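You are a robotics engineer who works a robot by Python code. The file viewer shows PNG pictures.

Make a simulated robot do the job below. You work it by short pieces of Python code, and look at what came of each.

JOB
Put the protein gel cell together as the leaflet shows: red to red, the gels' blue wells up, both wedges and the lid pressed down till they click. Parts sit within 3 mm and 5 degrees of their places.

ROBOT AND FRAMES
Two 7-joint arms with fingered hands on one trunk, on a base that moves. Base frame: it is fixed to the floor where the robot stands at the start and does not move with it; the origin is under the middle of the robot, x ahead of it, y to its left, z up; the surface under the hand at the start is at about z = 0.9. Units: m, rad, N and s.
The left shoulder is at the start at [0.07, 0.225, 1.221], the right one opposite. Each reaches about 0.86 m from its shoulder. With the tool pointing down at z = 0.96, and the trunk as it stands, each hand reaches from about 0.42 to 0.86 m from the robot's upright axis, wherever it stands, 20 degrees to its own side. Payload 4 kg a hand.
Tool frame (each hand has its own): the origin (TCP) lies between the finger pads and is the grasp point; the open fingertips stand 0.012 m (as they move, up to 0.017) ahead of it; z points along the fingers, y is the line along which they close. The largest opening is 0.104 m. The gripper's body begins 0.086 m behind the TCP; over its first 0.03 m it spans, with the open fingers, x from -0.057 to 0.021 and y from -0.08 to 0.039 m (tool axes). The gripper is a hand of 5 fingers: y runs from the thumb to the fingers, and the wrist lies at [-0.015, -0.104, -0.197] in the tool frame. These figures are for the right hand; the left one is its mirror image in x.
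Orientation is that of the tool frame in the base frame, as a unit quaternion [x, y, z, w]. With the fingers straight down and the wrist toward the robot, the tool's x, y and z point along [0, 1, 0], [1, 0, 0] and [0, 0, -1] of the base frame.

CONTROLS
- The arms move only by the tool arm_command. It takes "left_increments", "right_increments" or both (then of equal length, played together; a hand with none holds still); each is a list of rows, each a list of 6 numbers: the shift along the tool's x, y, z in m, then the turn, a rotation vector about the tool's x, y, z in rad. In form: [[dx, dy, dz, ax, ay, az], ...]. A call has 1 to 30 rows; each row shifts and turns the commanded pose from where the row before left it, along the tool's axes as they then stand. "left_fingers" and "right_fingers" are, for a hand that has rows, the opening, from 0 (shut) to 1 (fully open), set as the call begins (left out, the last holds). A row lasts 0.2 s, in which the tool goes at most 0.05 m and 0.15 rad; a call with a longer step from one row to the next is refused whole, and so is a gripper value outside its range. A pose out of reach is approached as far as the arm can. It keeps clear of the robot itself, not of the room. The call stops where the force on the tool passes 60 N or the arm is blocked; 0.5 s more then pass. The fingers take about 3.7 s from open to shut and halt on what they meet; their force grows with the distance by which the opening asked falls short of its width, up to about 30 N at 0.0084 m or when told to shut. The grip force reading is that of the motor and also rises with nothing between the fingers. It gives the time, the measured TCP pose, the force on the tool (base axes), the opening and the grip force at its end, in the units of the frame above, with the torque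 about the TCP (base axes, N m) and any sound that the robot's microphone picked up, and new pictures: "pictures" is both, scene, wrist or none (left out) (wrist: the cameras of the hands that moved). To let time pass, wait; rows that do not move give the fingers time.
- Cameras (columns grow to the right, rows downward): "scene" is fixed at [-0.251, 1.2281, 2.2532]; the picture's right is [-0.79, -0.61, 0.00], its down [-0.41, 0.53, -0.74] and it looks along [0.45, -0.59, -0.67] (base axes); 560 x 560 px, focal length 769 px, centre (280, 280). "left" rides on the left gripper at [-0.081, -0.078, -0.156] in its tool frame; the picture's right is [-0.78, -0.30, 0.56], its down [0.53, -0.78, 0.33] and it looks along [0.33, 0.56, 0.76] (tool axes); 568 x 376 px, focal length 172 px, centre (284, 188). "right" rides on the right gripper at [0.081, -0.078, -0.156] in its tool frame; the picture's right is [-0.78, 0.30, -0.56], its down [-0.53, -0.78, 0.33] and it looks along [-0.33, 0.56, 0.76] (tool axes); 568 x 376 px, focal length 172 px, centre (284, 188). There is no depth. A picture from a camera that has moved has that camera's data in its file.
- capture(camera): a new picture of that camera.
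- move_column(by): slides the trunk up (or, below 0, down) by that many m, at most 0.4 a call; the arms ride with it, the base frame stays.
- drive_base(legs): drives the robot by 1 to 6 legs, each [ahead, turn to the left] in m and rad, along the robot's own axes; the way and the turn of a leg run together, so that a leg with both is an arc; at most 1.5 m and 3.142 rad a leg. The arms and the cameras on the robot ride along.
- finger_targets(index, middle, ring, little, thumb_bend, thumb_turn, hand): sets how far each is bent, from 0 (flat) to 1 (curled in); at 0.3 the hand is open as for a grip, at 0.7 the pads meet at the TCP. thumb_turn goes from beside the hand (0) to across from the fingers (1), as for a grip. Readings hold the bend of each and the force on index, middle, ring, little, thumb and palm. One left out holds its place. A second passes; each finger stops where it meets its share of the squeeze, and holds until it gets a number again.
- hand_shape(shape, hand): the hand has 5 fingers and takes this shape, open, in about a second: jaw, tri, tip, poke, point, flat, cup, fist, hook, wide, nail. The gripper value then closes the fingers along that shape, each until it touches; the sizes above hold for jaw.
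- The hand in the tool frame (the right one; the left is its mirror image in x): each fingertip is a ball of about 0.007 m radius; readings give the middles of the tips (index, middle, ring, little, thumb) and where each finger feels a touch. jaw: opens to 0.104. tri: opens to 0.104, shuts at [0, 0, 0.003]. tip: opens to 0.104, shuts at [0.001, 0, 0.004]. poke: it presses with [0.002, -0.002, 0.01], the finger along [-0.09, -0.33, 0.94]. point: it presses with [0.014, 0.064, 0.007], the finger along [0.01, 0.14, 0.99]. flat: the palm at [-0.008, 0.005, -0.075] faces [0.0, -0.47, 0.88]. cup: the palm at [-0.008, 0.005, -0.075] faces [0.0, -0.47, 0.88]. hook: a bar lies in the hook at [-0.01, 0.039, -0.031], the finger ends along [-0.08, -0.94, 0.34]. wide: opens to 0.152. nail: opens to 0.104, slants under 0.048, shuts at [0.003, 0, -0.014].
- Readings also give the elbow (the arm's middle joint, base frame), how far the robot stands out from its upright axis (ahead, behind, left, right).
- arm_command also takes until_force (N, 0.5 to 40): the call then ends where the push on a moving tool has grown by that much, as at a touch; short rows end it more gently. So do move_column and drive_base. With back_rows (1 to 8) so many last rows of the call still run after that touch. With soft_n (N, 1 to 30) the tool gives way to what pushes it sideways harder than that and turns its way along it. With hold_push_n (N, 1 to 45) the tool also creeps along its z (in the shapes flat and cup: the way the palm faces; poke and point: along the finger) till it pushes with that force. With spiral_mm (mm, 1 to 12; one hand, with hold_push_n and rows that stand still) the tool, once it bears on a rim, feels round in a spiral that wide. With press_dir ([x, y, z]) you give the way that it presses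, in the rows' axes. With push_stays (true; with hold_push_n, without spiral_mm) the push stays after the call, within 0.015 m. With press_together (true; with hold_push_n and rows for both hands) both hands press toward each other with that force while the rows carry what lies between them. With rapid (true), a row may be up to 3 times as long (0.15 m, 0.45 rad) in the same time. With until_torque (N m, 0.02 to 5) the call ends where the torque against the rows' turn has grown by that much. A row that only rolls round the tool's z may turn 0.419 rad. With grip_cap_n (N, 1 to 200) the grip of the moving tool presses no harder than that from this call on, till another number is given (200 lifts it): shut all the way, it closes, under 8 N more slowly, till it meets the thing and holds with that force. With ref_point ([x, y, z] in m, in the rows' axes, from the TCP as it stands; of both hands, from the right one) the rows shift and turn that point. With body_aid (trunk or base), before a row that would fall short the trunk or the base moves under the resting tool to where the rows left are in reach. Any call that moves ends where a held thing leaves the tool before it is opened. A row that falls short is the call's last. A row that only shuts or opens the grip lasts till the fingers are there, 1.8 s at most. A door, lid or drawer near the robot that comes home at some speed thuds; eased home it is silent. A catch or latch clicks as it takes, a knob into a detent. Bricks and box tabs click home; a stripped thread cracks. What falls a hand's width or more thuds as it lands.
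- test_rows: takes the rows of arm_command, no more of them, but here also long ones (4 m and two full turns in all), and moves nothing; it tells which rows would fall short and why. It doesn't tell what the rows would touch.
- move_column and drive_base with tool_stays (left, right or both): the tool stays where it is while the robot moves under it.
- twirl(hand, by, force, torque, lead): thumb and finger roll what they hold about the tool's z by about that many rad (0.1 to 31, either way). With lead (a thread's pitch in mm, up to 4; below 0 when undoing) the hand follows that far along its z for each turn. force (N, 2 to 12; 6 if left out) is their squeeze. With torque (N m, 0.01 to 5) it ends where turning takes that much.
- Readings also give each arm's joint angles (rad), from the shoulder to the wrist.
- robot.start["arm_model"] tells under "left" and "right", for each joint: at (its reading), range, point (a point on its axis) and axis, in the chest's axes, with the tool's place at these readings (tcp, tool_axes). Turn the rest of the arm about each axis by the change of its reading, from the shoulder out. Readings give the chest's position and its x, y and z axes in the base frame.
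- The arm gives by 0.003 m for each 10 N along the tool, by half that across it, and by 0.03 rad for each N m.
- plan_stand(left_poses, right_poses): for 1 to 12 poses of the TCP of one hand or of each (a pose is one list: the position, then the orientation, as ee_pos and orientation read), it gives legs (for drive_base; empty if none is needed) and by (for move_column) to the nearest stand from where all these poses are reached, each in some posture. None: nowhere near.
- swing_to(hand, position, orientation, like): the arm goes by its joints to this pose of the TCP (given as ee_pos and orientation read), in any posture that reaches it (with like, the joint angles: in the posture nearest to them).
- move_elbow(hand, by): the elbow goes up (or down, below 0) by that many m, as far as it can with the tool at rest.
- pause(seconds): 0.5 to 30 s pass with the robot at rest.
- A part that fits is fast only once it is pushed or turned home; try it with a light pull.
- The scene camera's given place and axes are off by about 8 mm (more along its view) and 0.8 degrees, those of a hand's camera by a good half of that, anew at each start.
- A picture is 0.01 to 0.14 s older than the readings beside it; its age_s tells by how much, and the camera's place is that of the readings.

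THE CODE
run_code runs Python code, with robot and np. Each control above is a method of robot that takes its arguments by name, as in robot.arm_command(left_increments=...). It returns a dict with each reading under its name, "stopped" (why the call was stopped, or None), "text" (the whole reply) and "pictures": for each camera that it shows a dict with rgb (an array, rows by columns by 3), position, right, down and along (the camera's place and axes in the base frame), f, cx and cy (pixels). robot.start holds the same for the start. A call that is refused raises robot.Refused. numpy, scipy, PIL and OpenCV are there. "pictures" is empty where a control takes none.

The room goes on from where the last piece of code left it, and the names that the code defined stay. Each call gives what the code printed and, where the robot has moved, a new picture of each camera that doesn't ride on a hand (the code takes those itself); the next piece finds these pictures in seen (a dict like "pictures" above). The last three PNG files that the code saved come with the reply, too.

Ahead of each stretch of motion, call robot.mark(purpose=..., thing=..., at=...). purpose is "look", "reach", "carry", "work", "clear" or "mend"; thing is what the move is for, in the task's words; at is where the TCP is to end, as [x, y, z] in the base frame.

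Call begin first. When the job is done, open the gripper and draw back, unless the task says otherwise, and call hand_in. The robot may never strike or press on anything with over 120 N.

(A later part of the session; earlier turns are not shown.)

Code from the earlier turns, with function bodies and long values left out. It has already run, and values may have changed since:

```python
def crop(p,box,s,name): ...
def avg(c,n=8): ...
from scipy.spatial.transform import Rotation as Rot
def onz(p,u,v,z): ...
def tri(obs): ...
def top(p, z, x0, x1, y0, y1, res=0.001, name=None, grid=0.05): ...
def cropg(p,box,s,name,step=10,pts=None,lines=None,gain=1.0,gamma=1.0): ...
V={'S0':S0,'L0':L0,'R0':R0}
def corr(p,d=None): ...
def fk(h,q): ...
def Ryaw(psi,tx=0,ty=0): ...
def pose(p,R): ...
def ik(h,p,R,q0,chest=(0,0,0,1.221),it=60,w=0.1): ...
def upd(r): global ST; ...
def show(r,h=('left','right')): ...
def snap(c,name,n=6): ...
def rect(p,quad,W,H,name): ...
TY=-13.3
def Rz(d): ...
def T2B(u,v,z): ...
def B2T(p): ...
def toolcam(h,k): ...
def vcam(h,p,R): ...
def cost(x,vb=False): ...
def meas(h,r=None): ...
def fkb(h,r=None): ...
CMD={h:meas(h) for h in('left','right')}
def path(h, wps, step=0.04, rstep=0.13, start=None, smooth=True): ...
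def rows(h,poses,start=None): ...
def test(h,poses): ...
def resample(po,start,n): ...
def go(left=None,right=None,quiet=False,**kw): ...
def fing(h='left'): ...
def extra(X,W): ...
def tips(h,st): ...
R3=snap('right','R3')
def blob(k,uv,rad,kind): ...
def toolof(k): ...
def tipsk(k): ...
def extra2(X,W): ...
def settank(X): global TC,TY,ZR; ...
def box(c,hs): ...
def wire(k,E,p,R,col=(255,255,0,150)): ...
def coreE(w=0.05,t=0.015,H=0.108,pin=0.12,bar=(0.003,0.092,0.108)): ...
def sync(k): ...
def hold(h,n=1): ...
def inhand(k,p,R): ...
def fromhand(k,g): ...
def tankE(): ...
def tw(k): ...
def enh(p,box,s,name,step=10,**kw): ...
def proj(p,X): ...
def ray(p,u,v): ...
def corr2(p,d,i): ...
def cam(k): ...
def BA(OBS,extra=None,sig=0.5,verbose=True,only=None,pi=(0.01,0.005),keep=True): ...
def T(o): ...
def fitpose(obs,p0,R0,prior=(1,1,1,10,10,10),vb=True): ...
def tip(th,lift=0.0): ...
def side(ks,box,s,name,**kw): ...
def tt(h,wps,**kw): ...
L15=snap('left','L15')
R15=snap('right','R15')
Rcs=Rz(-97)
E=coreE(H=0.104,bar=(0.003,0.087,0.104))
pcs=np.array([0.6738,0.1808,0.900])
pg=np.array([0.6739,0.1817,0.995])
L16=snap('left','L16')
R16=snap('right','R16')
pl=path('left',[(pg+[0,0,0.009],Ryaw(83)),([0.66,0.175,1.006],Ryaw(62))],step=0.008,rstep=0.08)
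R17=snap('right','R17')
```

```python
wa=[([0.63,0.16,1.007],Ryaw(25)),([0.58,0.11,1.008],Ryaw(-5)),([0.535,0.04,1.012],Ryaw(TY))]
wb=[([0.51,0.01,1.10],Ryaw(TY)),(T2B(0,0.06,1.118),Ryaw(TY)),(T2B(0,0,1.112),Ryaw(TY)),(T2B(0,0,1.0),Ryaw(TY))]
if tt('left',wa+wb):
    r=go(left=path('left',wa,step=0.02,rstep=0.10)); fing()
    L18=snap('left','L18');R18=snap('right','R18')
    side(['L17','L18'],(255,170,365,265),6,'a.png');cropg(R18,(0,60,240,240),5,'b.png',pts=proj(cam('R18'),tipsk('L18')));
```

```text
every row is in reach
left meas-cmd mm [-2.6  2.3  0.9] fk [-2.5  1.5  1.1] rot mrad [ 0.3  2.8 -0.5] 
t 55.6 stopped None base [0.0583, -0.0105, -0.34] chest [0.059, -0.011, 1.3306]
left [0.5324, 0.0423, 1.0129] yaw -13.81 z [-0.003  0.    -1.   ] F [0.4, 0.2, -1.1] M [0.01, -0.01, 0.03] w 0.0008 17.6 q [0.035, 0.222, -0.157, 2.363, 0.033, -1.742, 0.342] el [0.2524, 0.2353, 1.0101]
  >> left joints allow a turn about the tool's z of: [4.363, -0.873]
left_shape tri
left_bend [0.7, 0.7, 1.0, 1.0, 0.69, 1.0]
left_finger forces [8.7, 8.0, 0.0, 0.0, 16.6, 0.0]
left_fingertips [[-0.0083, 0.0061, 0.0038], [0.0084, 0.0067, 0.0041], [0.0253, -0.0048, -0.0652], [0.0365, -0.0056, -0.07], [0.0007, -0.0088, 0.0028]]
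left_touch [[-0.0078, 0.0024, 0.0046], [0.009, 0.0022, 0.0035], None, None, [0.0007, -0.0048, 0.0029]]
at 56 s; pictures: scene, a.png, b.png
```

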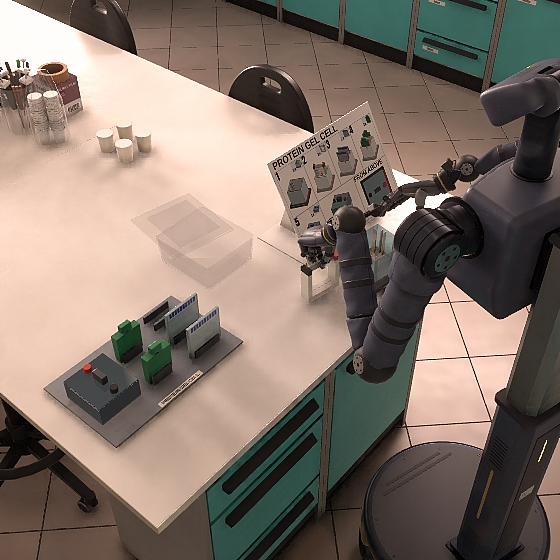

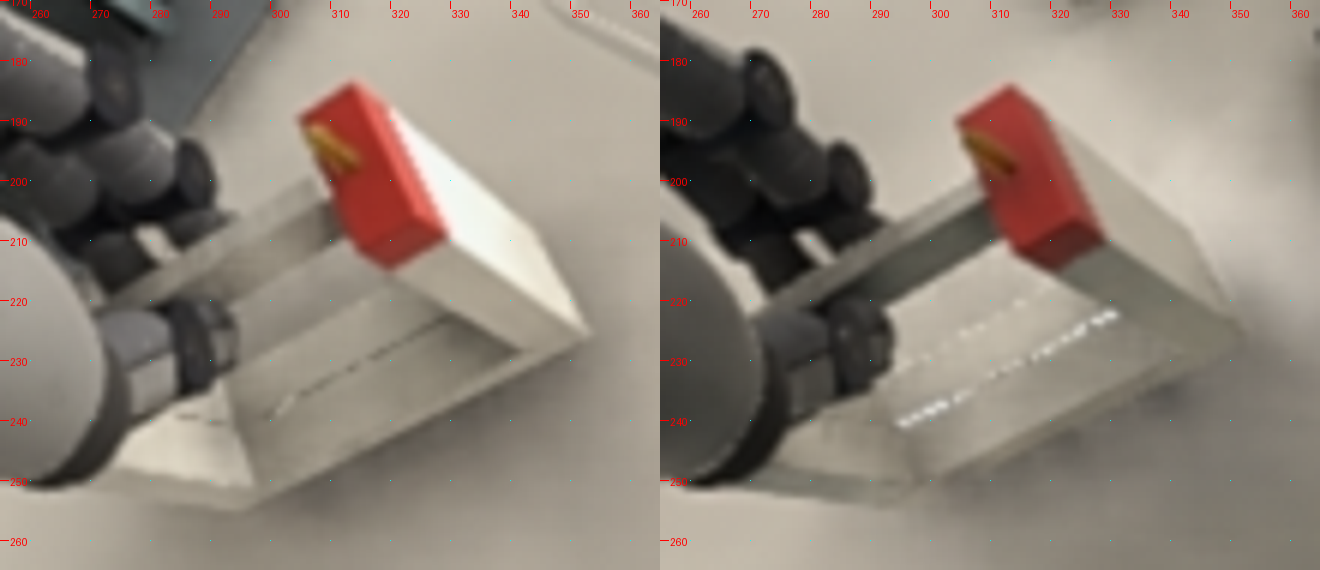

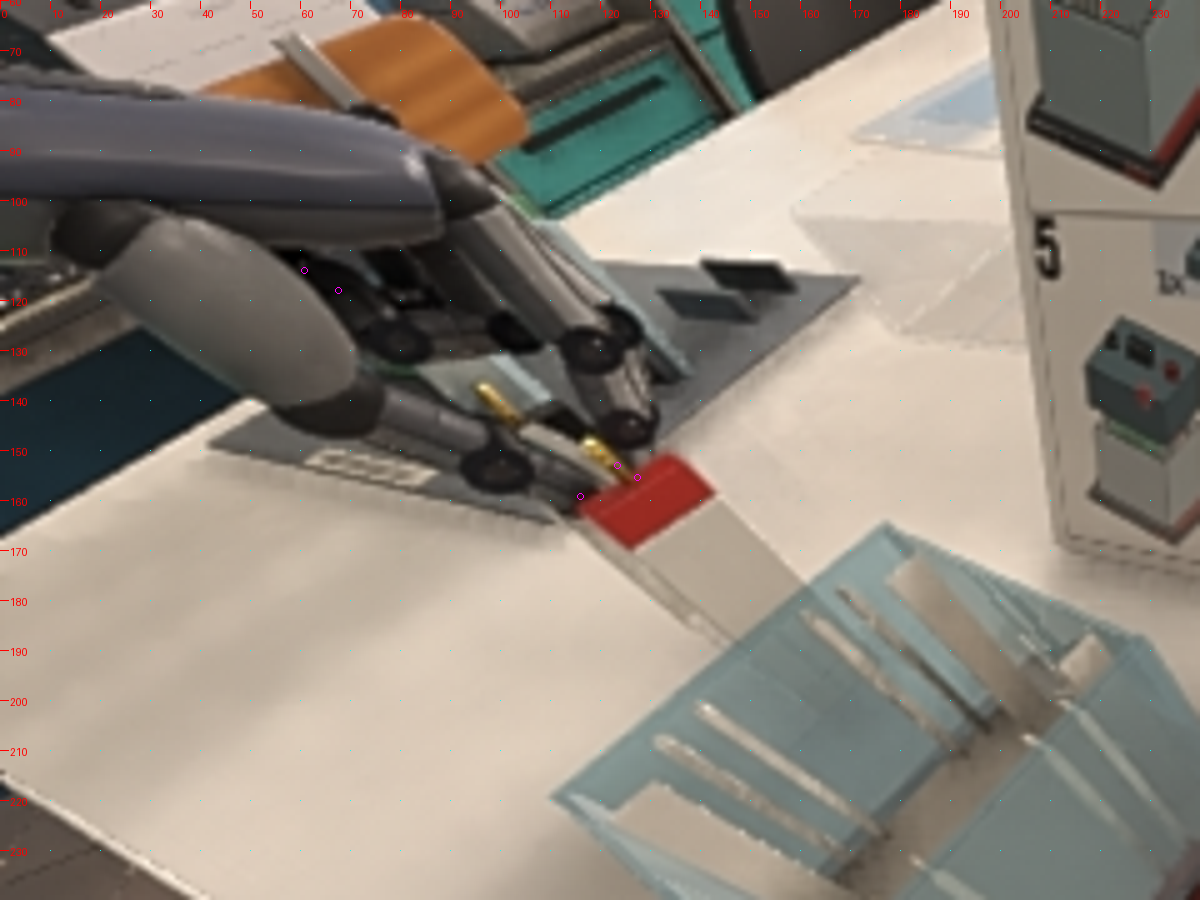

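```python
sync('L18'); print(B2T(CMD['left'][0]))
wb=[(T2B(0.018,0.16,1.07),Ryaw(TY)),(T2B(0.01,0.125,1.112),Ryaw(TY)),(T2B(0.003,0.06,1.118),Ryaw(TY)),(T2B(0.001,0,1.108),Ryaw(TY))]
pl=path('left',wb,step=0.018); 
if tt('left',pl):
    r=go(left=pl); fing()
    L19=snap('left','L19');R19=snap('right','R19')
    G=inhand('L16',pcs+[0.0002,0.001,0],Rcs); print(G)
    cropg(L19,(250,160,400,300),8,'a.png',lines=wire('L19',E,*fromhand('L19',G))+tw('L19'));cropg(R19,(0,60,270,300),4.5,'b.png',lines=wire('R19',E,*fromhand('L19',G))+tw('R19'))
    print(B2T(fromhand('L19',G)[0]))
```

```text
[0.02223096 0.17104307 1.01200226]
every row is in reach
left meas-cmd mm [ 2.8 -1.7 -0.1] fk [ 2.6 -1.9  0.9] rot mrad [ 3.7 -4.7 -0.5] 
t 58.8 stopped None base [0.0583, -0.0105, -0.34] chest [0.059, -0.0112, 1.3298]
left [0.4733, -0.1215, 1.1079] yaw -13.81 z [ 0.005  0.004 -1.   ] F [0.3, 0.2, -0.9] M [0.01, -0.01, -0.02] w 0.0008 17.6 q [1.269, 0.412, -1.381, 2.246, 0.73, -1.943, 1.688] el [0.5186, 0.1836, 1.2401]
  >> left joints allow a turn about the tool's z of: [4.538, -1.222]
left_shape tri
left_bend [0.7, 0.7, 1.0, 1.0, 0.69, 1.0]
left_finger forces [8.6, 8.2, 0.0, 0.0, 16.6, 0.0]
left_fingertips [[-0.0083, 0.0061, 0.0038], [0.0084, 0.0067, 0.0041], [0.0253, -0.0048, -0.0652], [0.0365, -0.0056, -0.07], [0.0007, -0.0088, 0.0028]]
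left_touch [[-0.0075, 0.0021, 0.0042], [0.0094, 0.0017, 0.0031], None, None, [0.0008, -0.0045, 0.0026]]
(array([-0.00091782, -0.00306443,  0.09499232]), array([[-5.85127726e-03, -9.99982572e-01,  7.86651405e-04],
       [-9.99981394e-01,  5.85262329e-03,  1.71982565e-03],
       [-1.72439965e-03, -7.76573592e-04, -9.99998212e-01]]))
[ 0.00127528 -0.00168389  1.01462335]
at 59 s; pictures: scene, a.png, b.png
```

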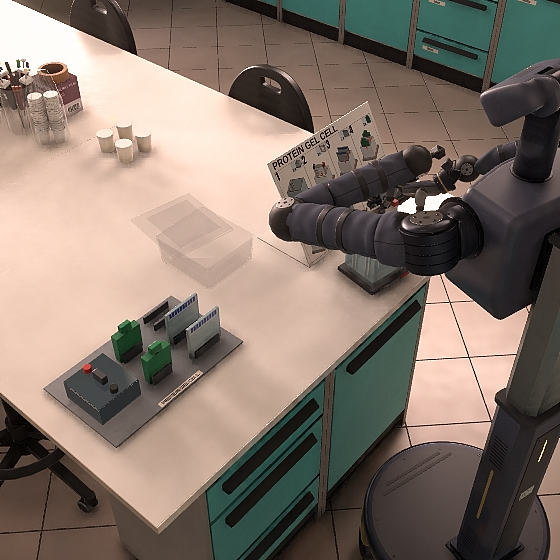

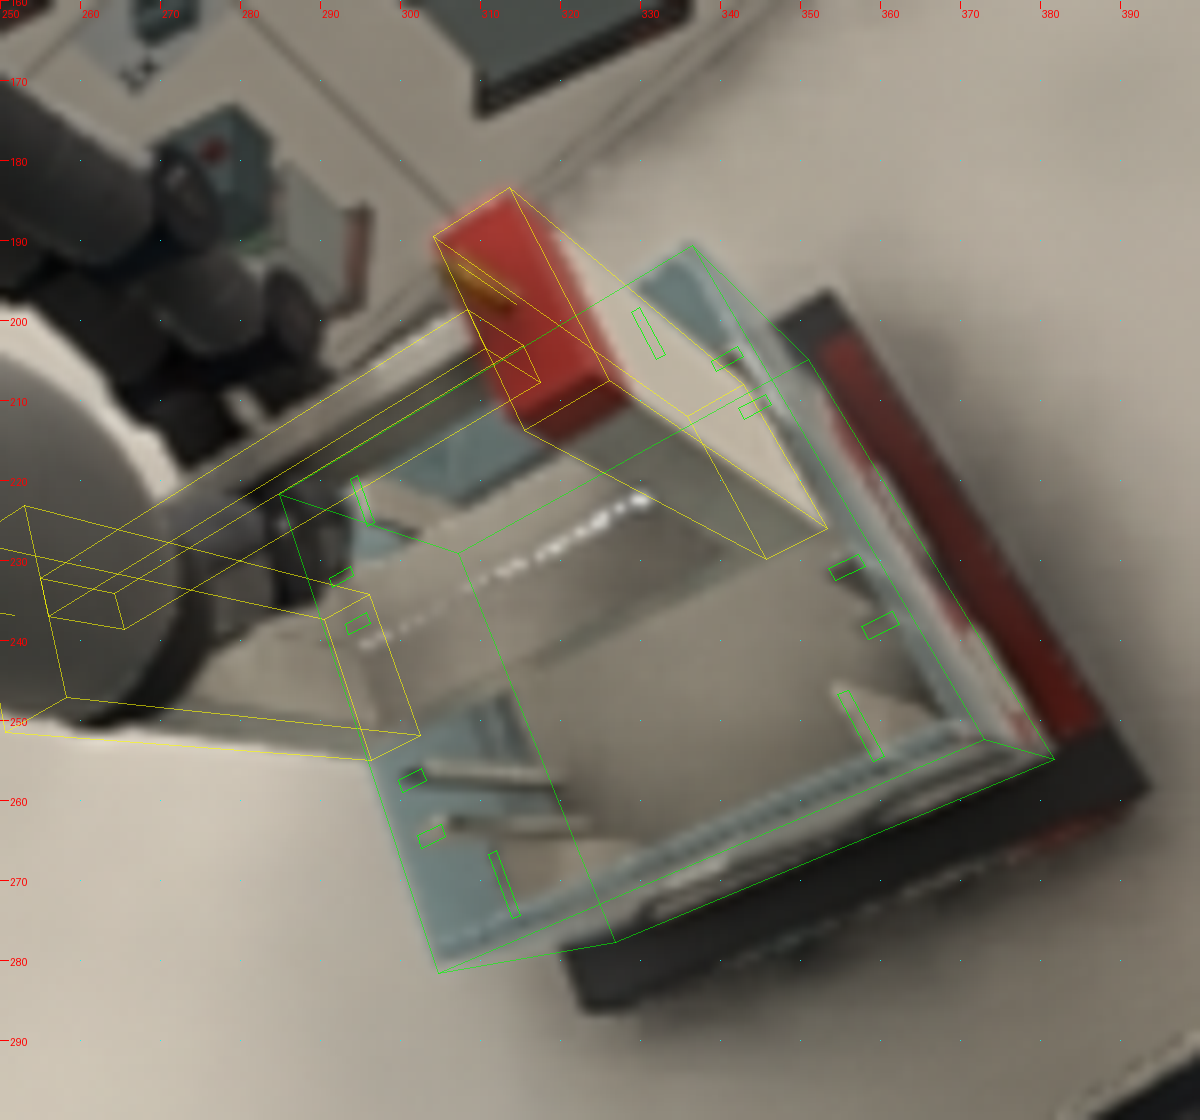

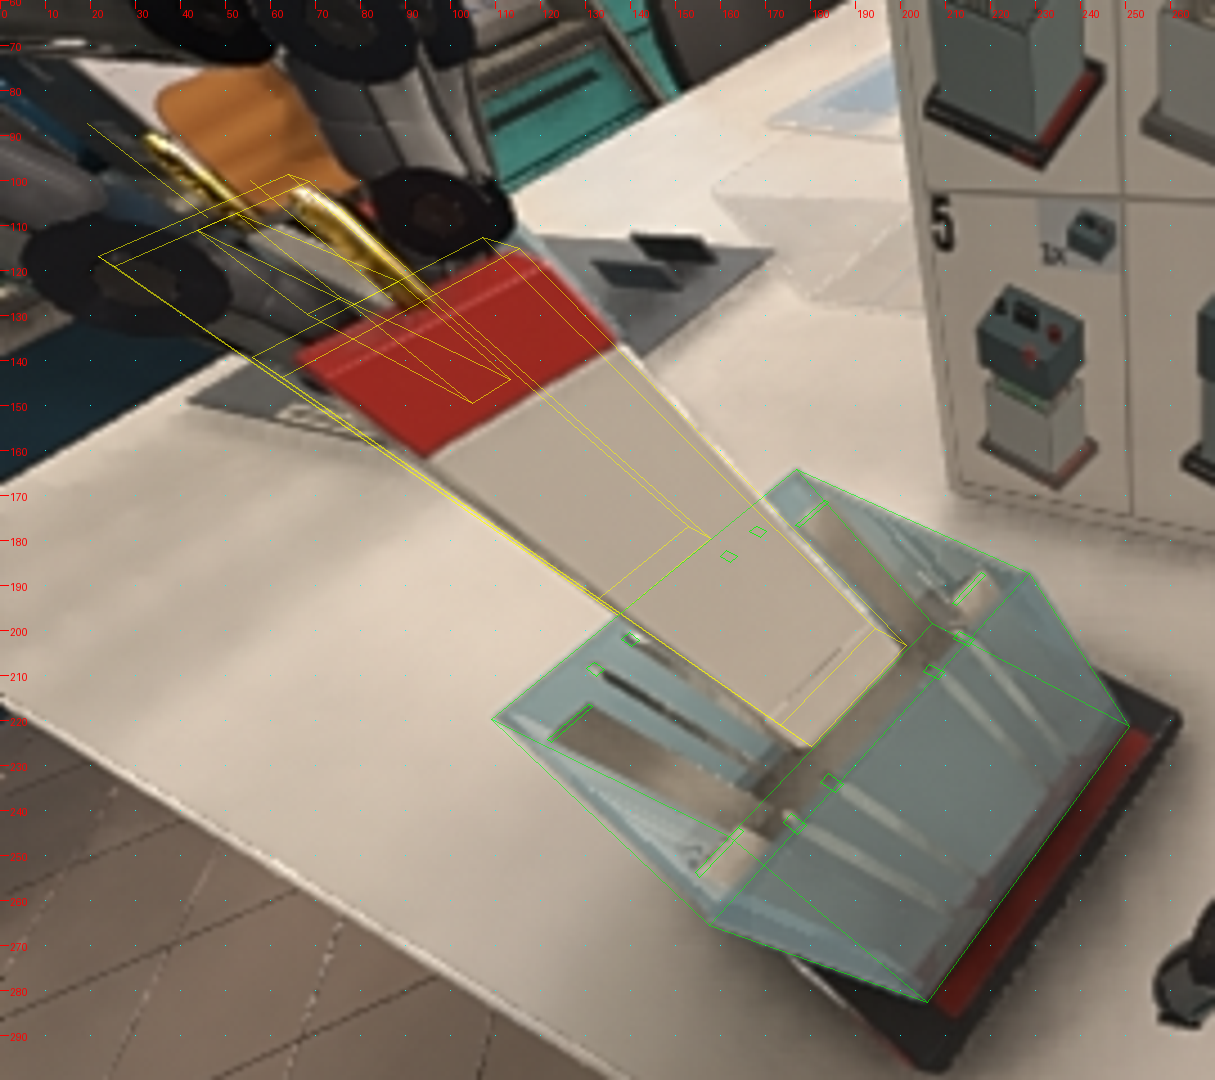

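```python
sync('L19'); t0=B2T(CMD['left'][0]); print(t0)
u,v=t0[0]-0.0006,t0[1]+0.0015
pl=[(T2B(u,v,z),Ryaw(TY)) for z in(1.105,1.098,1.09,1.08)]
r=go(left=pl,until_force=3); fing()
L20=snap('left','L20');R20=snap('right','R20')
cropg(L20,(250,160,400,300),8,'a.png',lines=tw('L20'));cropg(R20,(60,100,270,300),5.5,'b.png'); print(B2T(fromhand('L20',G)[0]))
```

```text
[ 0.00408226 -0.00136636  1.10962753]
left meas-cmd mm [-1.4  1.7 -0.7] fk [-1.5  0.7 -1.1] rot mrad [-2.5  3.1 -0.5] 
t 60.3 stopped None base [0.0583, -0.0105, -0.34] chest [0.0591, -0.011, 1.3303]
left [0.4716, -0.1185, 1.0793] yaw -13.81 z [-0.003 -0.002 -1.   ] F [0.4, -0.6, -1.3] M [-0.02, -0.04, 0.03] w 0.0008 18.4 q [1.319, 0.442, -1.534, 2.243, 0.717, -1.826, 1.78] el [0.5217, 0.1944, 1.2524]
  >> left joints allow a turn about the tool's z of: [4.538, -1.222]
left_shape tri
left_bend [0.7, 0.7, 1.0, 1.0, 0.69, 1.0]
left_finger forces [9.0, 7.8, 0.0, 0.0, 16.5, 0.1]
left_fingertips [[-0.0083, 0.0061, 0.0038], [0.0084, 0.0067, 0.0041], [0.0253, -0.0048, -0.0652], [0.0365, -0.0056, -0.07], [0.0007, -0.0088, 0.0028]]
left_touch [[-0.0093, 0.0025, 0.0037], [0.0096, 0.0019, 0.0043], None, None, [0.0017, -0.0036, 0.0027]]
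[-9.66010706e-04 -1.10836220e-03  9.83604492e-01]
at 60 s; pictures: scene, a.png, b.png
```

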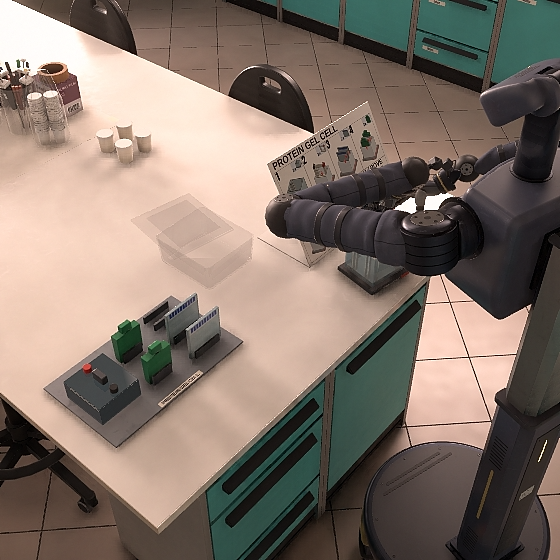

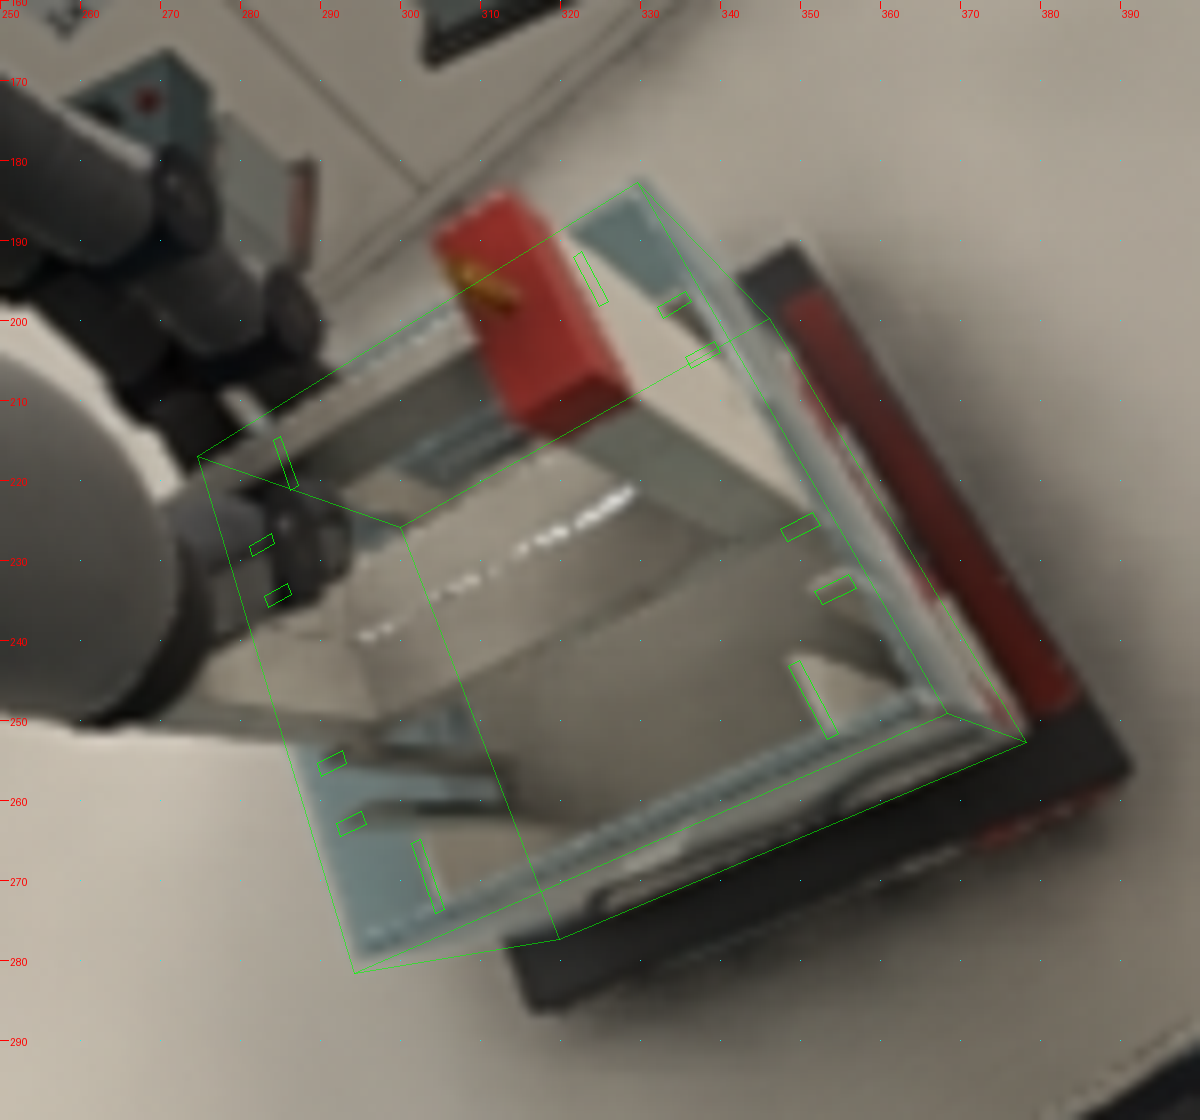

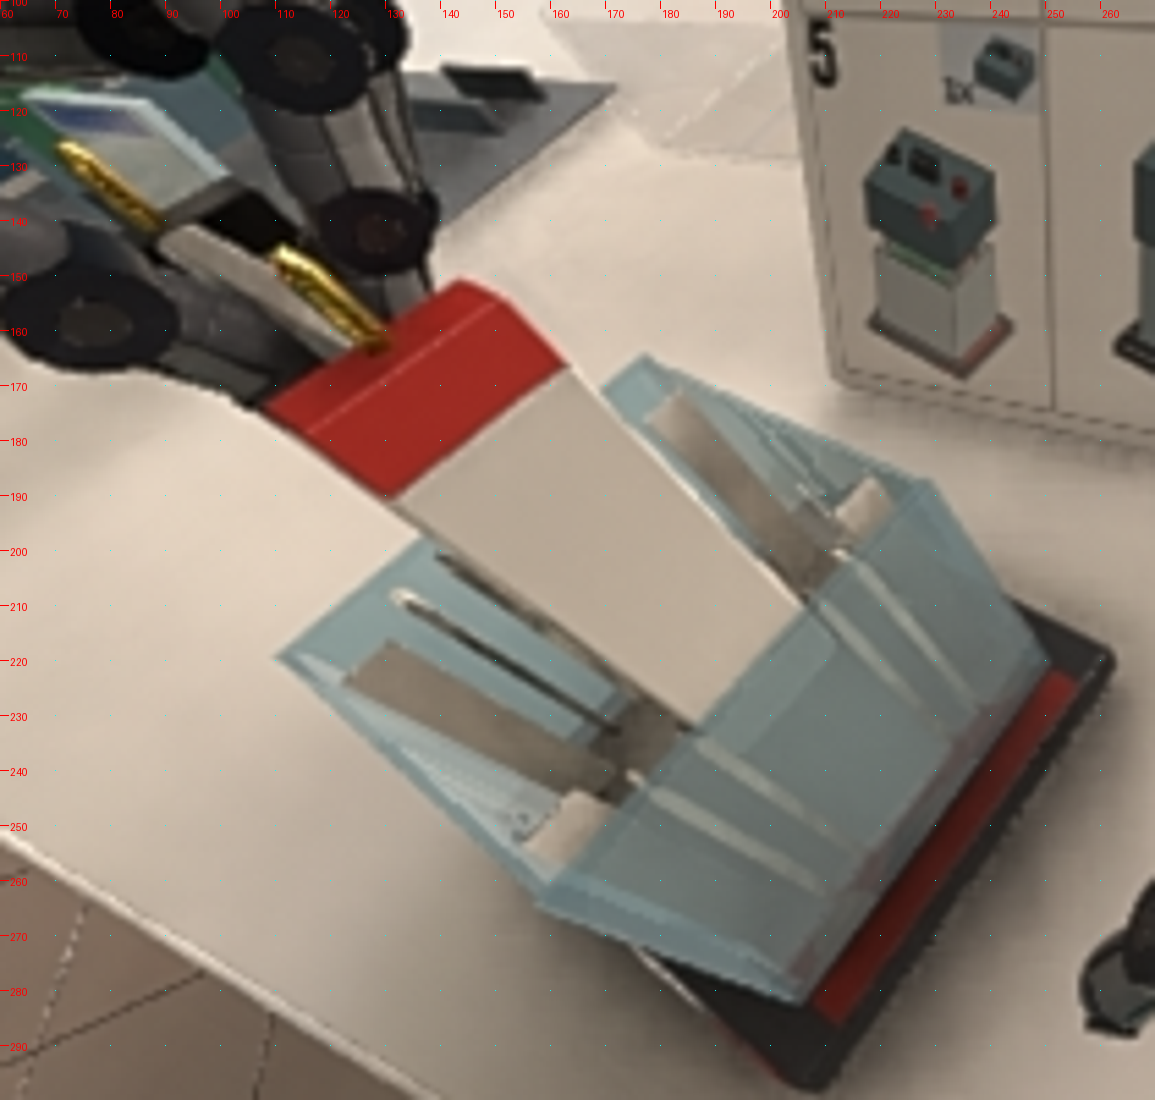

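```python
def psync(k,g=0.35):
    h=V[k]['cam']; p,R=toolof(k); pm,Rm=meas(h,V[k]['st']); p=(p+pm)/2; c,Rc=CMD[h]
    CMD[h]=(c+g*(p-c),Rot.from_rotvec(g*Rot.from_matrix(R@Rc.T).as_rotvec()).as_matrix()@Rc)
psync('L20',0.7); u,v=0.0022,0.0005
pl=[(T2B(u,v,z),Ryaw(TY)) for z in(1.06,1.04,1.025,1.018,1.014,1.011,1.008,1.005,1.002,0.999)]
r=go(left=pl,until_force=4); fing()
L21=snap('left','L21');R21=snap('right','R21')
cropg(L21,(230,140,400,300),7,'a.png');cropg(R21,(90,130,270,300),6.5,'b.png'); print(B2T(fromhand('L21',G)[0]))
```

```text
left meas-cmd mm [ 0.  -1.6 21.9] fk [-0.9 -1.5 21.3] rot mrad [-5.3  3.5 -0.5] RESET
t 63.5 stopped stopped in row 5 (left hand): the force on the tool changed by as much as was asked; the commanded pose now lies on the row's line, as far along as the tool got base [0.0583, -0.0105, -0.34] chest [0.0589, -0.0113, 1.3298]
left [0.4718, -0.1212, 1.0209] yaw -13.81 z [-0.003 -0.005 -1.   ] F [0.4, -3.1, -0.7] M [-0.01, -0.03, -0.03] w 0.002 18.6 q [1.229, 0.445, -1.648, 2.187, 0.564, -1.735, 1.805] el [0.5176, 0.1985, 1.2247]
  >> left joints allow a turn about the tool's z of: [4.538, -1.222]
  >> stopped in row 5 (left hand): the force on the tool changed by as much as was asked; the commanded pose now lies on the row's line, as far along as the tool got
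left_shape tri
left_bend [0.7, 0.7, 1.0, 1.0, 0.68, 1.0]
left_finger forces [8.4, 9.1, 0.0, 0.1, 17.2, 0.1]
left_fingertips [[-0.0083, 0.0061, 0.0038], [0.0112, 0.005, 0.0033], [0.0253, -0.0048, -0.0652], [0.0365, -0.0056, -0.07], [0.0008, -0.0088, 0.0023]]
left_touch [[-0.0084, 0.0011, 0.0044], [0.0106, 0.0018, 0.0051], None, None, [0.0013, -0.0047, 0.002]]
[-0.0015144  -0.0018597   0.92378769]
at 64 s; pictures: scene, a.png, b.png
```

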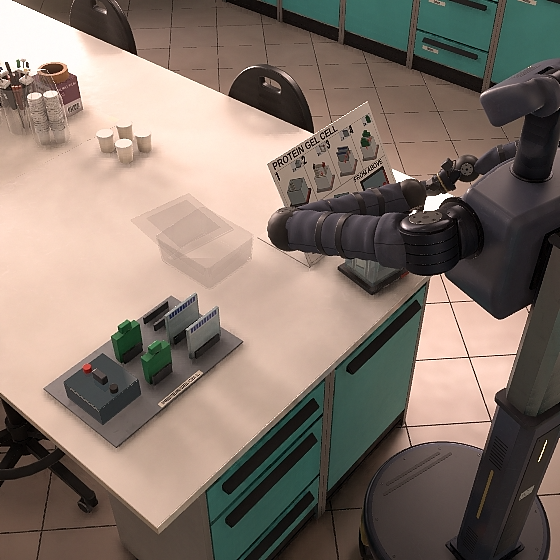

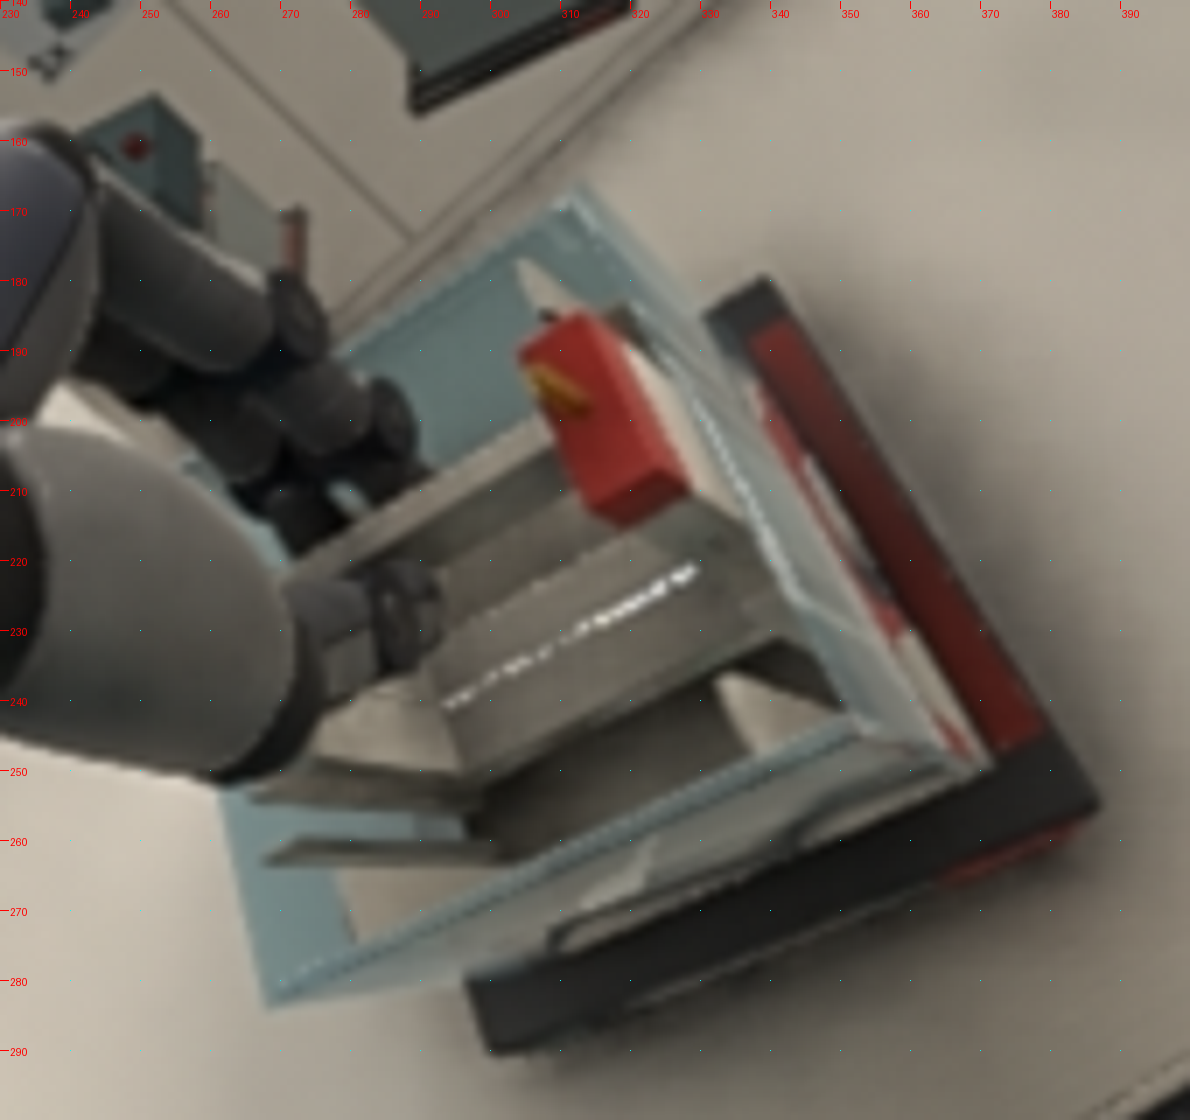

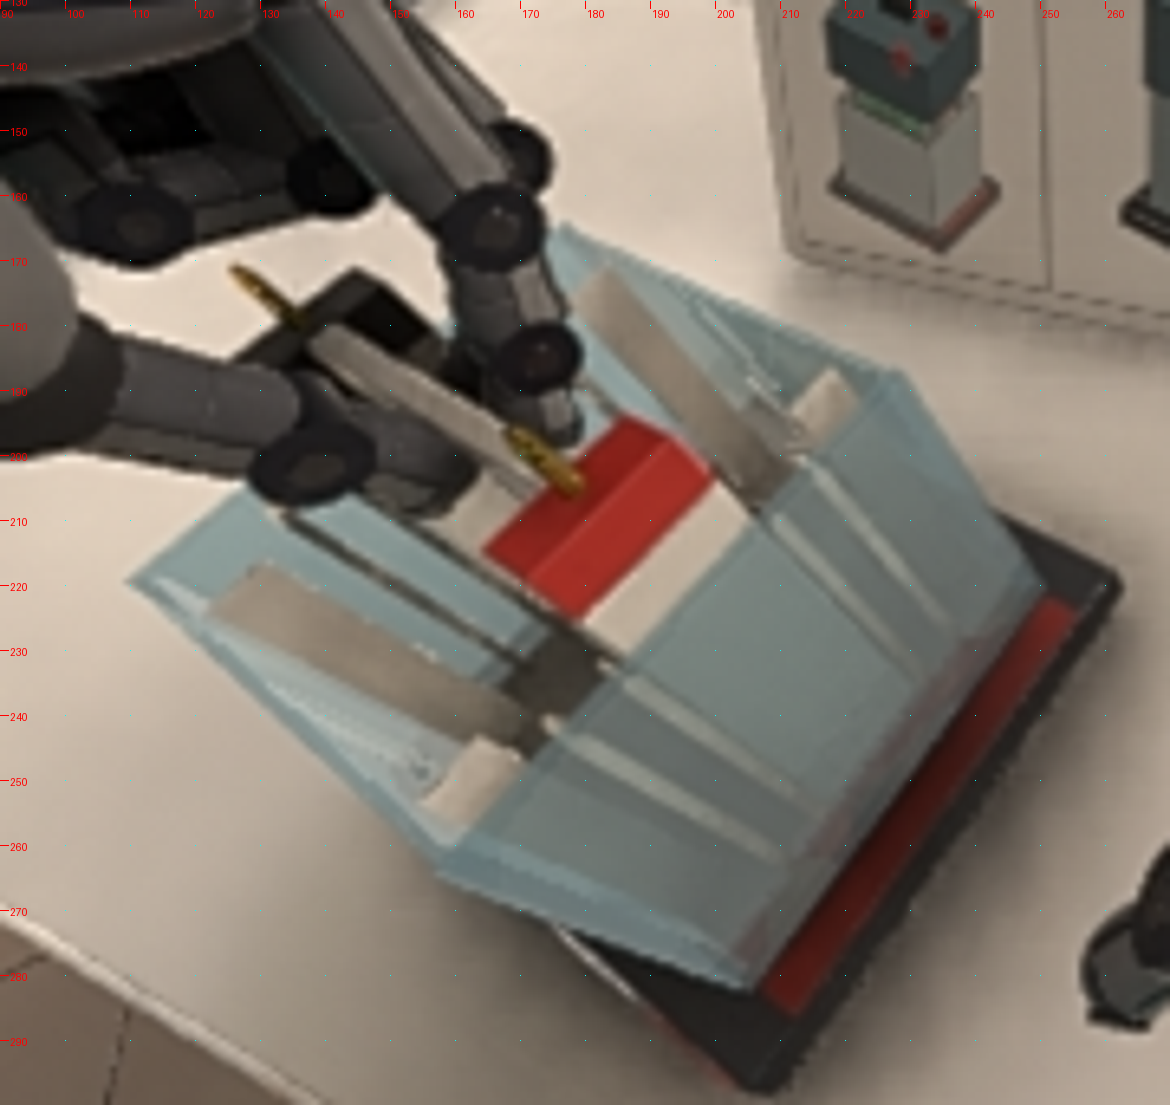

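```python
CMD['left']=(T2B(u,v,1.020),Ryaw(TY)); u,v=0.0025,-0.0012
pl=[(T2B(u,v,1.019),Ryaw(TY))]
r=go(left=pl)
pl=[(T2B(u,v,z),Ryaw(TY)) for z in np.arange(1.016,0.998,-0.0025)]
r=go(left=pl,until_force=4); fing()
L22=snap('left','L22');R22=snap('right','R22')
cropg(R22,(90,130,270,300),6.5,'b.png'); print(B2T(fromhand('L22',G)[0]))
```

```text
left meas-cmd mm [ 0.2 -0.1  1.8] fk [-0.8  0.4  0.5] rot mrad [-2.5  3.1 -0.5] 
t 64.0 stopped None base [0.0583, -0.0105, -0.34] chest [0.0587, -0.0107, 1.3299]
left [0.4719, -0.1214, 1.0208] yaw -13.81 z [-0.003 -0.002 -1.   ] F [0.5, -1.8, -0.1] M [-0.01, -0.02, -0.01] w 0.002 17.9 q [1.227, 0.443, -1.648, 2.183, 0.564, -1.735, 1.803] el [0.5121, 0.1983, 1.2236]
  >> left joints allow a turn about the tool's z of: [4.538, -1.222]
left meas-cmd mm [ 0.6 -0.4 22.3] fk [-0.5 -0.1 21.4] rot mrad [-5.3  3.5 -0.5] RESET
t 65.0 stopped stopped in row 2 (left hand): the force on the tool changed by as much as was asked; the commanded pose now lies on the row's line, as far along as the tool got base [0.0583, -0.0105, -0.34] chest [0.0588, -0.0105, 1.3298]
left [0.4723, -0.1217, 1.0208] yaw -13.81 z [-0.003 -0.005 -1.   ] F [-0.2, -0.5, 1.4] M [-0.01, -0.02, -0.01] w 0.0019 18.1 q [1.227, 0.442, -1.646, 2.182, 0.564, -1.735, 1.801] el [0.5121, 0.1983, 1.2236]
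  >> left joints allow a turn about the tool's z of: [4.538, -1.222]
  >> stopped in row 2 (left hand): the force on the tool changed by as much as was asked; the commanded pose now lies on the row's line, as far along as the tool got
left_shape tri
left_bend [0.7, 0.7, 1.0, 1.0, 0.68, 1.0]
left_finger forces [8.6, 8.9, 0.1, 0.0, 17.6, 0.0]
left_fingertips [[-0.0066, 0.0056, 0.0036], [0.0112, 0.005, 0.0033], [0.0253, -0.0048, -0.0652], [0.0365, -0.0056, -0.07], [0.0008, -0.0088, 0.0023]]
left_touch [[-0.0079, 0.0024, 0.0038], [0.0108, 0.0021, 0.0029], None, None, [0.0012, -0.0041, 0.0015]]
[ 2.54280457e-04 -2.42297427e-03  9.23001964e-01]
at 65 s; pictures: scene, b.png
```

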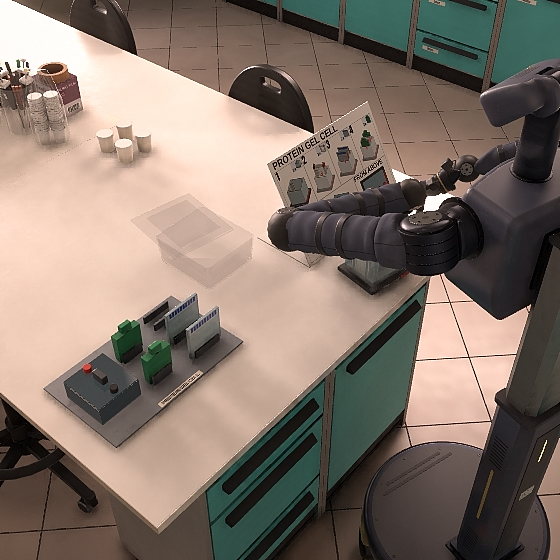

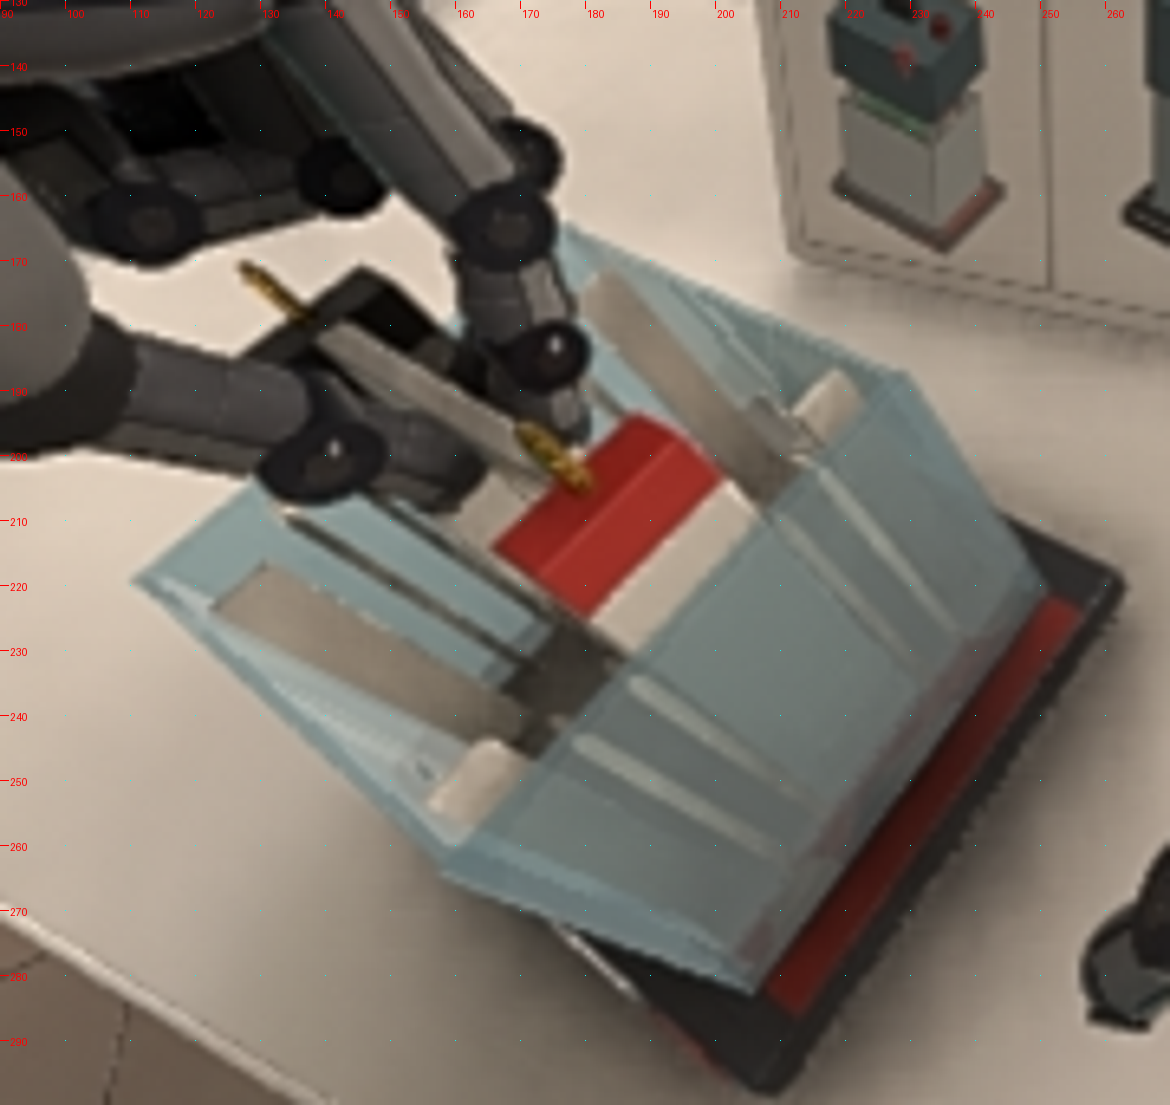

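```python
for o in [{'R2':(176,280.7),'R3':(177.5,227.3)},{'R2':(189.5,259.3),'R3':(193.3,211.3)},{'R2':(192,252),'R3':(198,206.3)},{'L1':(492,148),'R0':(224.5,339.5),'L6':(315.5,238.5)},{'L1':(477.5,140),'R0':(236,323.7),'L6':(323,257)},{'R2':(171.5,296.8),'R0':(193.7,341.5)}]:
    print(B2T(T(o)).round(4))
print('pins');print(B2T(T({'R22':(170.3,195.8),'L22':(306.3,193)})))
def rectR(quad,name): rect(R3,quad,900,900,name)
crop(R3,(300,15,400,110),12,'a.png');
cropg(R22,(90,130,270,300),6.5,'b.png',lines=wire('R22',E,T2B(0,0,0.923),Rz(TY+180)));
```

```text
[ 0.4638 -0.0717  0.9242] [[-0.1, 0.1], [0.1, -0.1]]
[-0.017   0.0451  0.9242]
[ 0.4974 -0.0782  0.922 ] [[0.0, -0.0], [-0.0, 0.0]]
[0.0172 0.0467 0.922 ]
[ 0.51   -0.0767  0.9179] [[0.1, -0.1], [-0.1, 0.1]]
[0.0291 0.0512 0.9179]
[ 0.4417 -0.1568  0.9297] [[0.4, -0.4], [-0.2, 1.2], [1.1, 0.4]]
[-0.0182 -0.0428  0.9297]
[ 0.4754 -0.1705  0.9228] [[1.0, -0.4], [-0.3, -1.1], [-0.2, -0.2]]
[ 0.0179 -0.0481  0.9228]
[ 0.4414 -0.0845  0.9683] [[-2.4, 3.4], [1.7, -2.6]]
[-0.0357  0.0273  0.9683]
pins
[ 0.4601 -0.1637  1.0438] [[-0.0, 0.1], [-0.1, -0.1]]
[ 0.00130965 -0.04511509  1.04381841]
at 65 s; pictures: a.png, b.png
```

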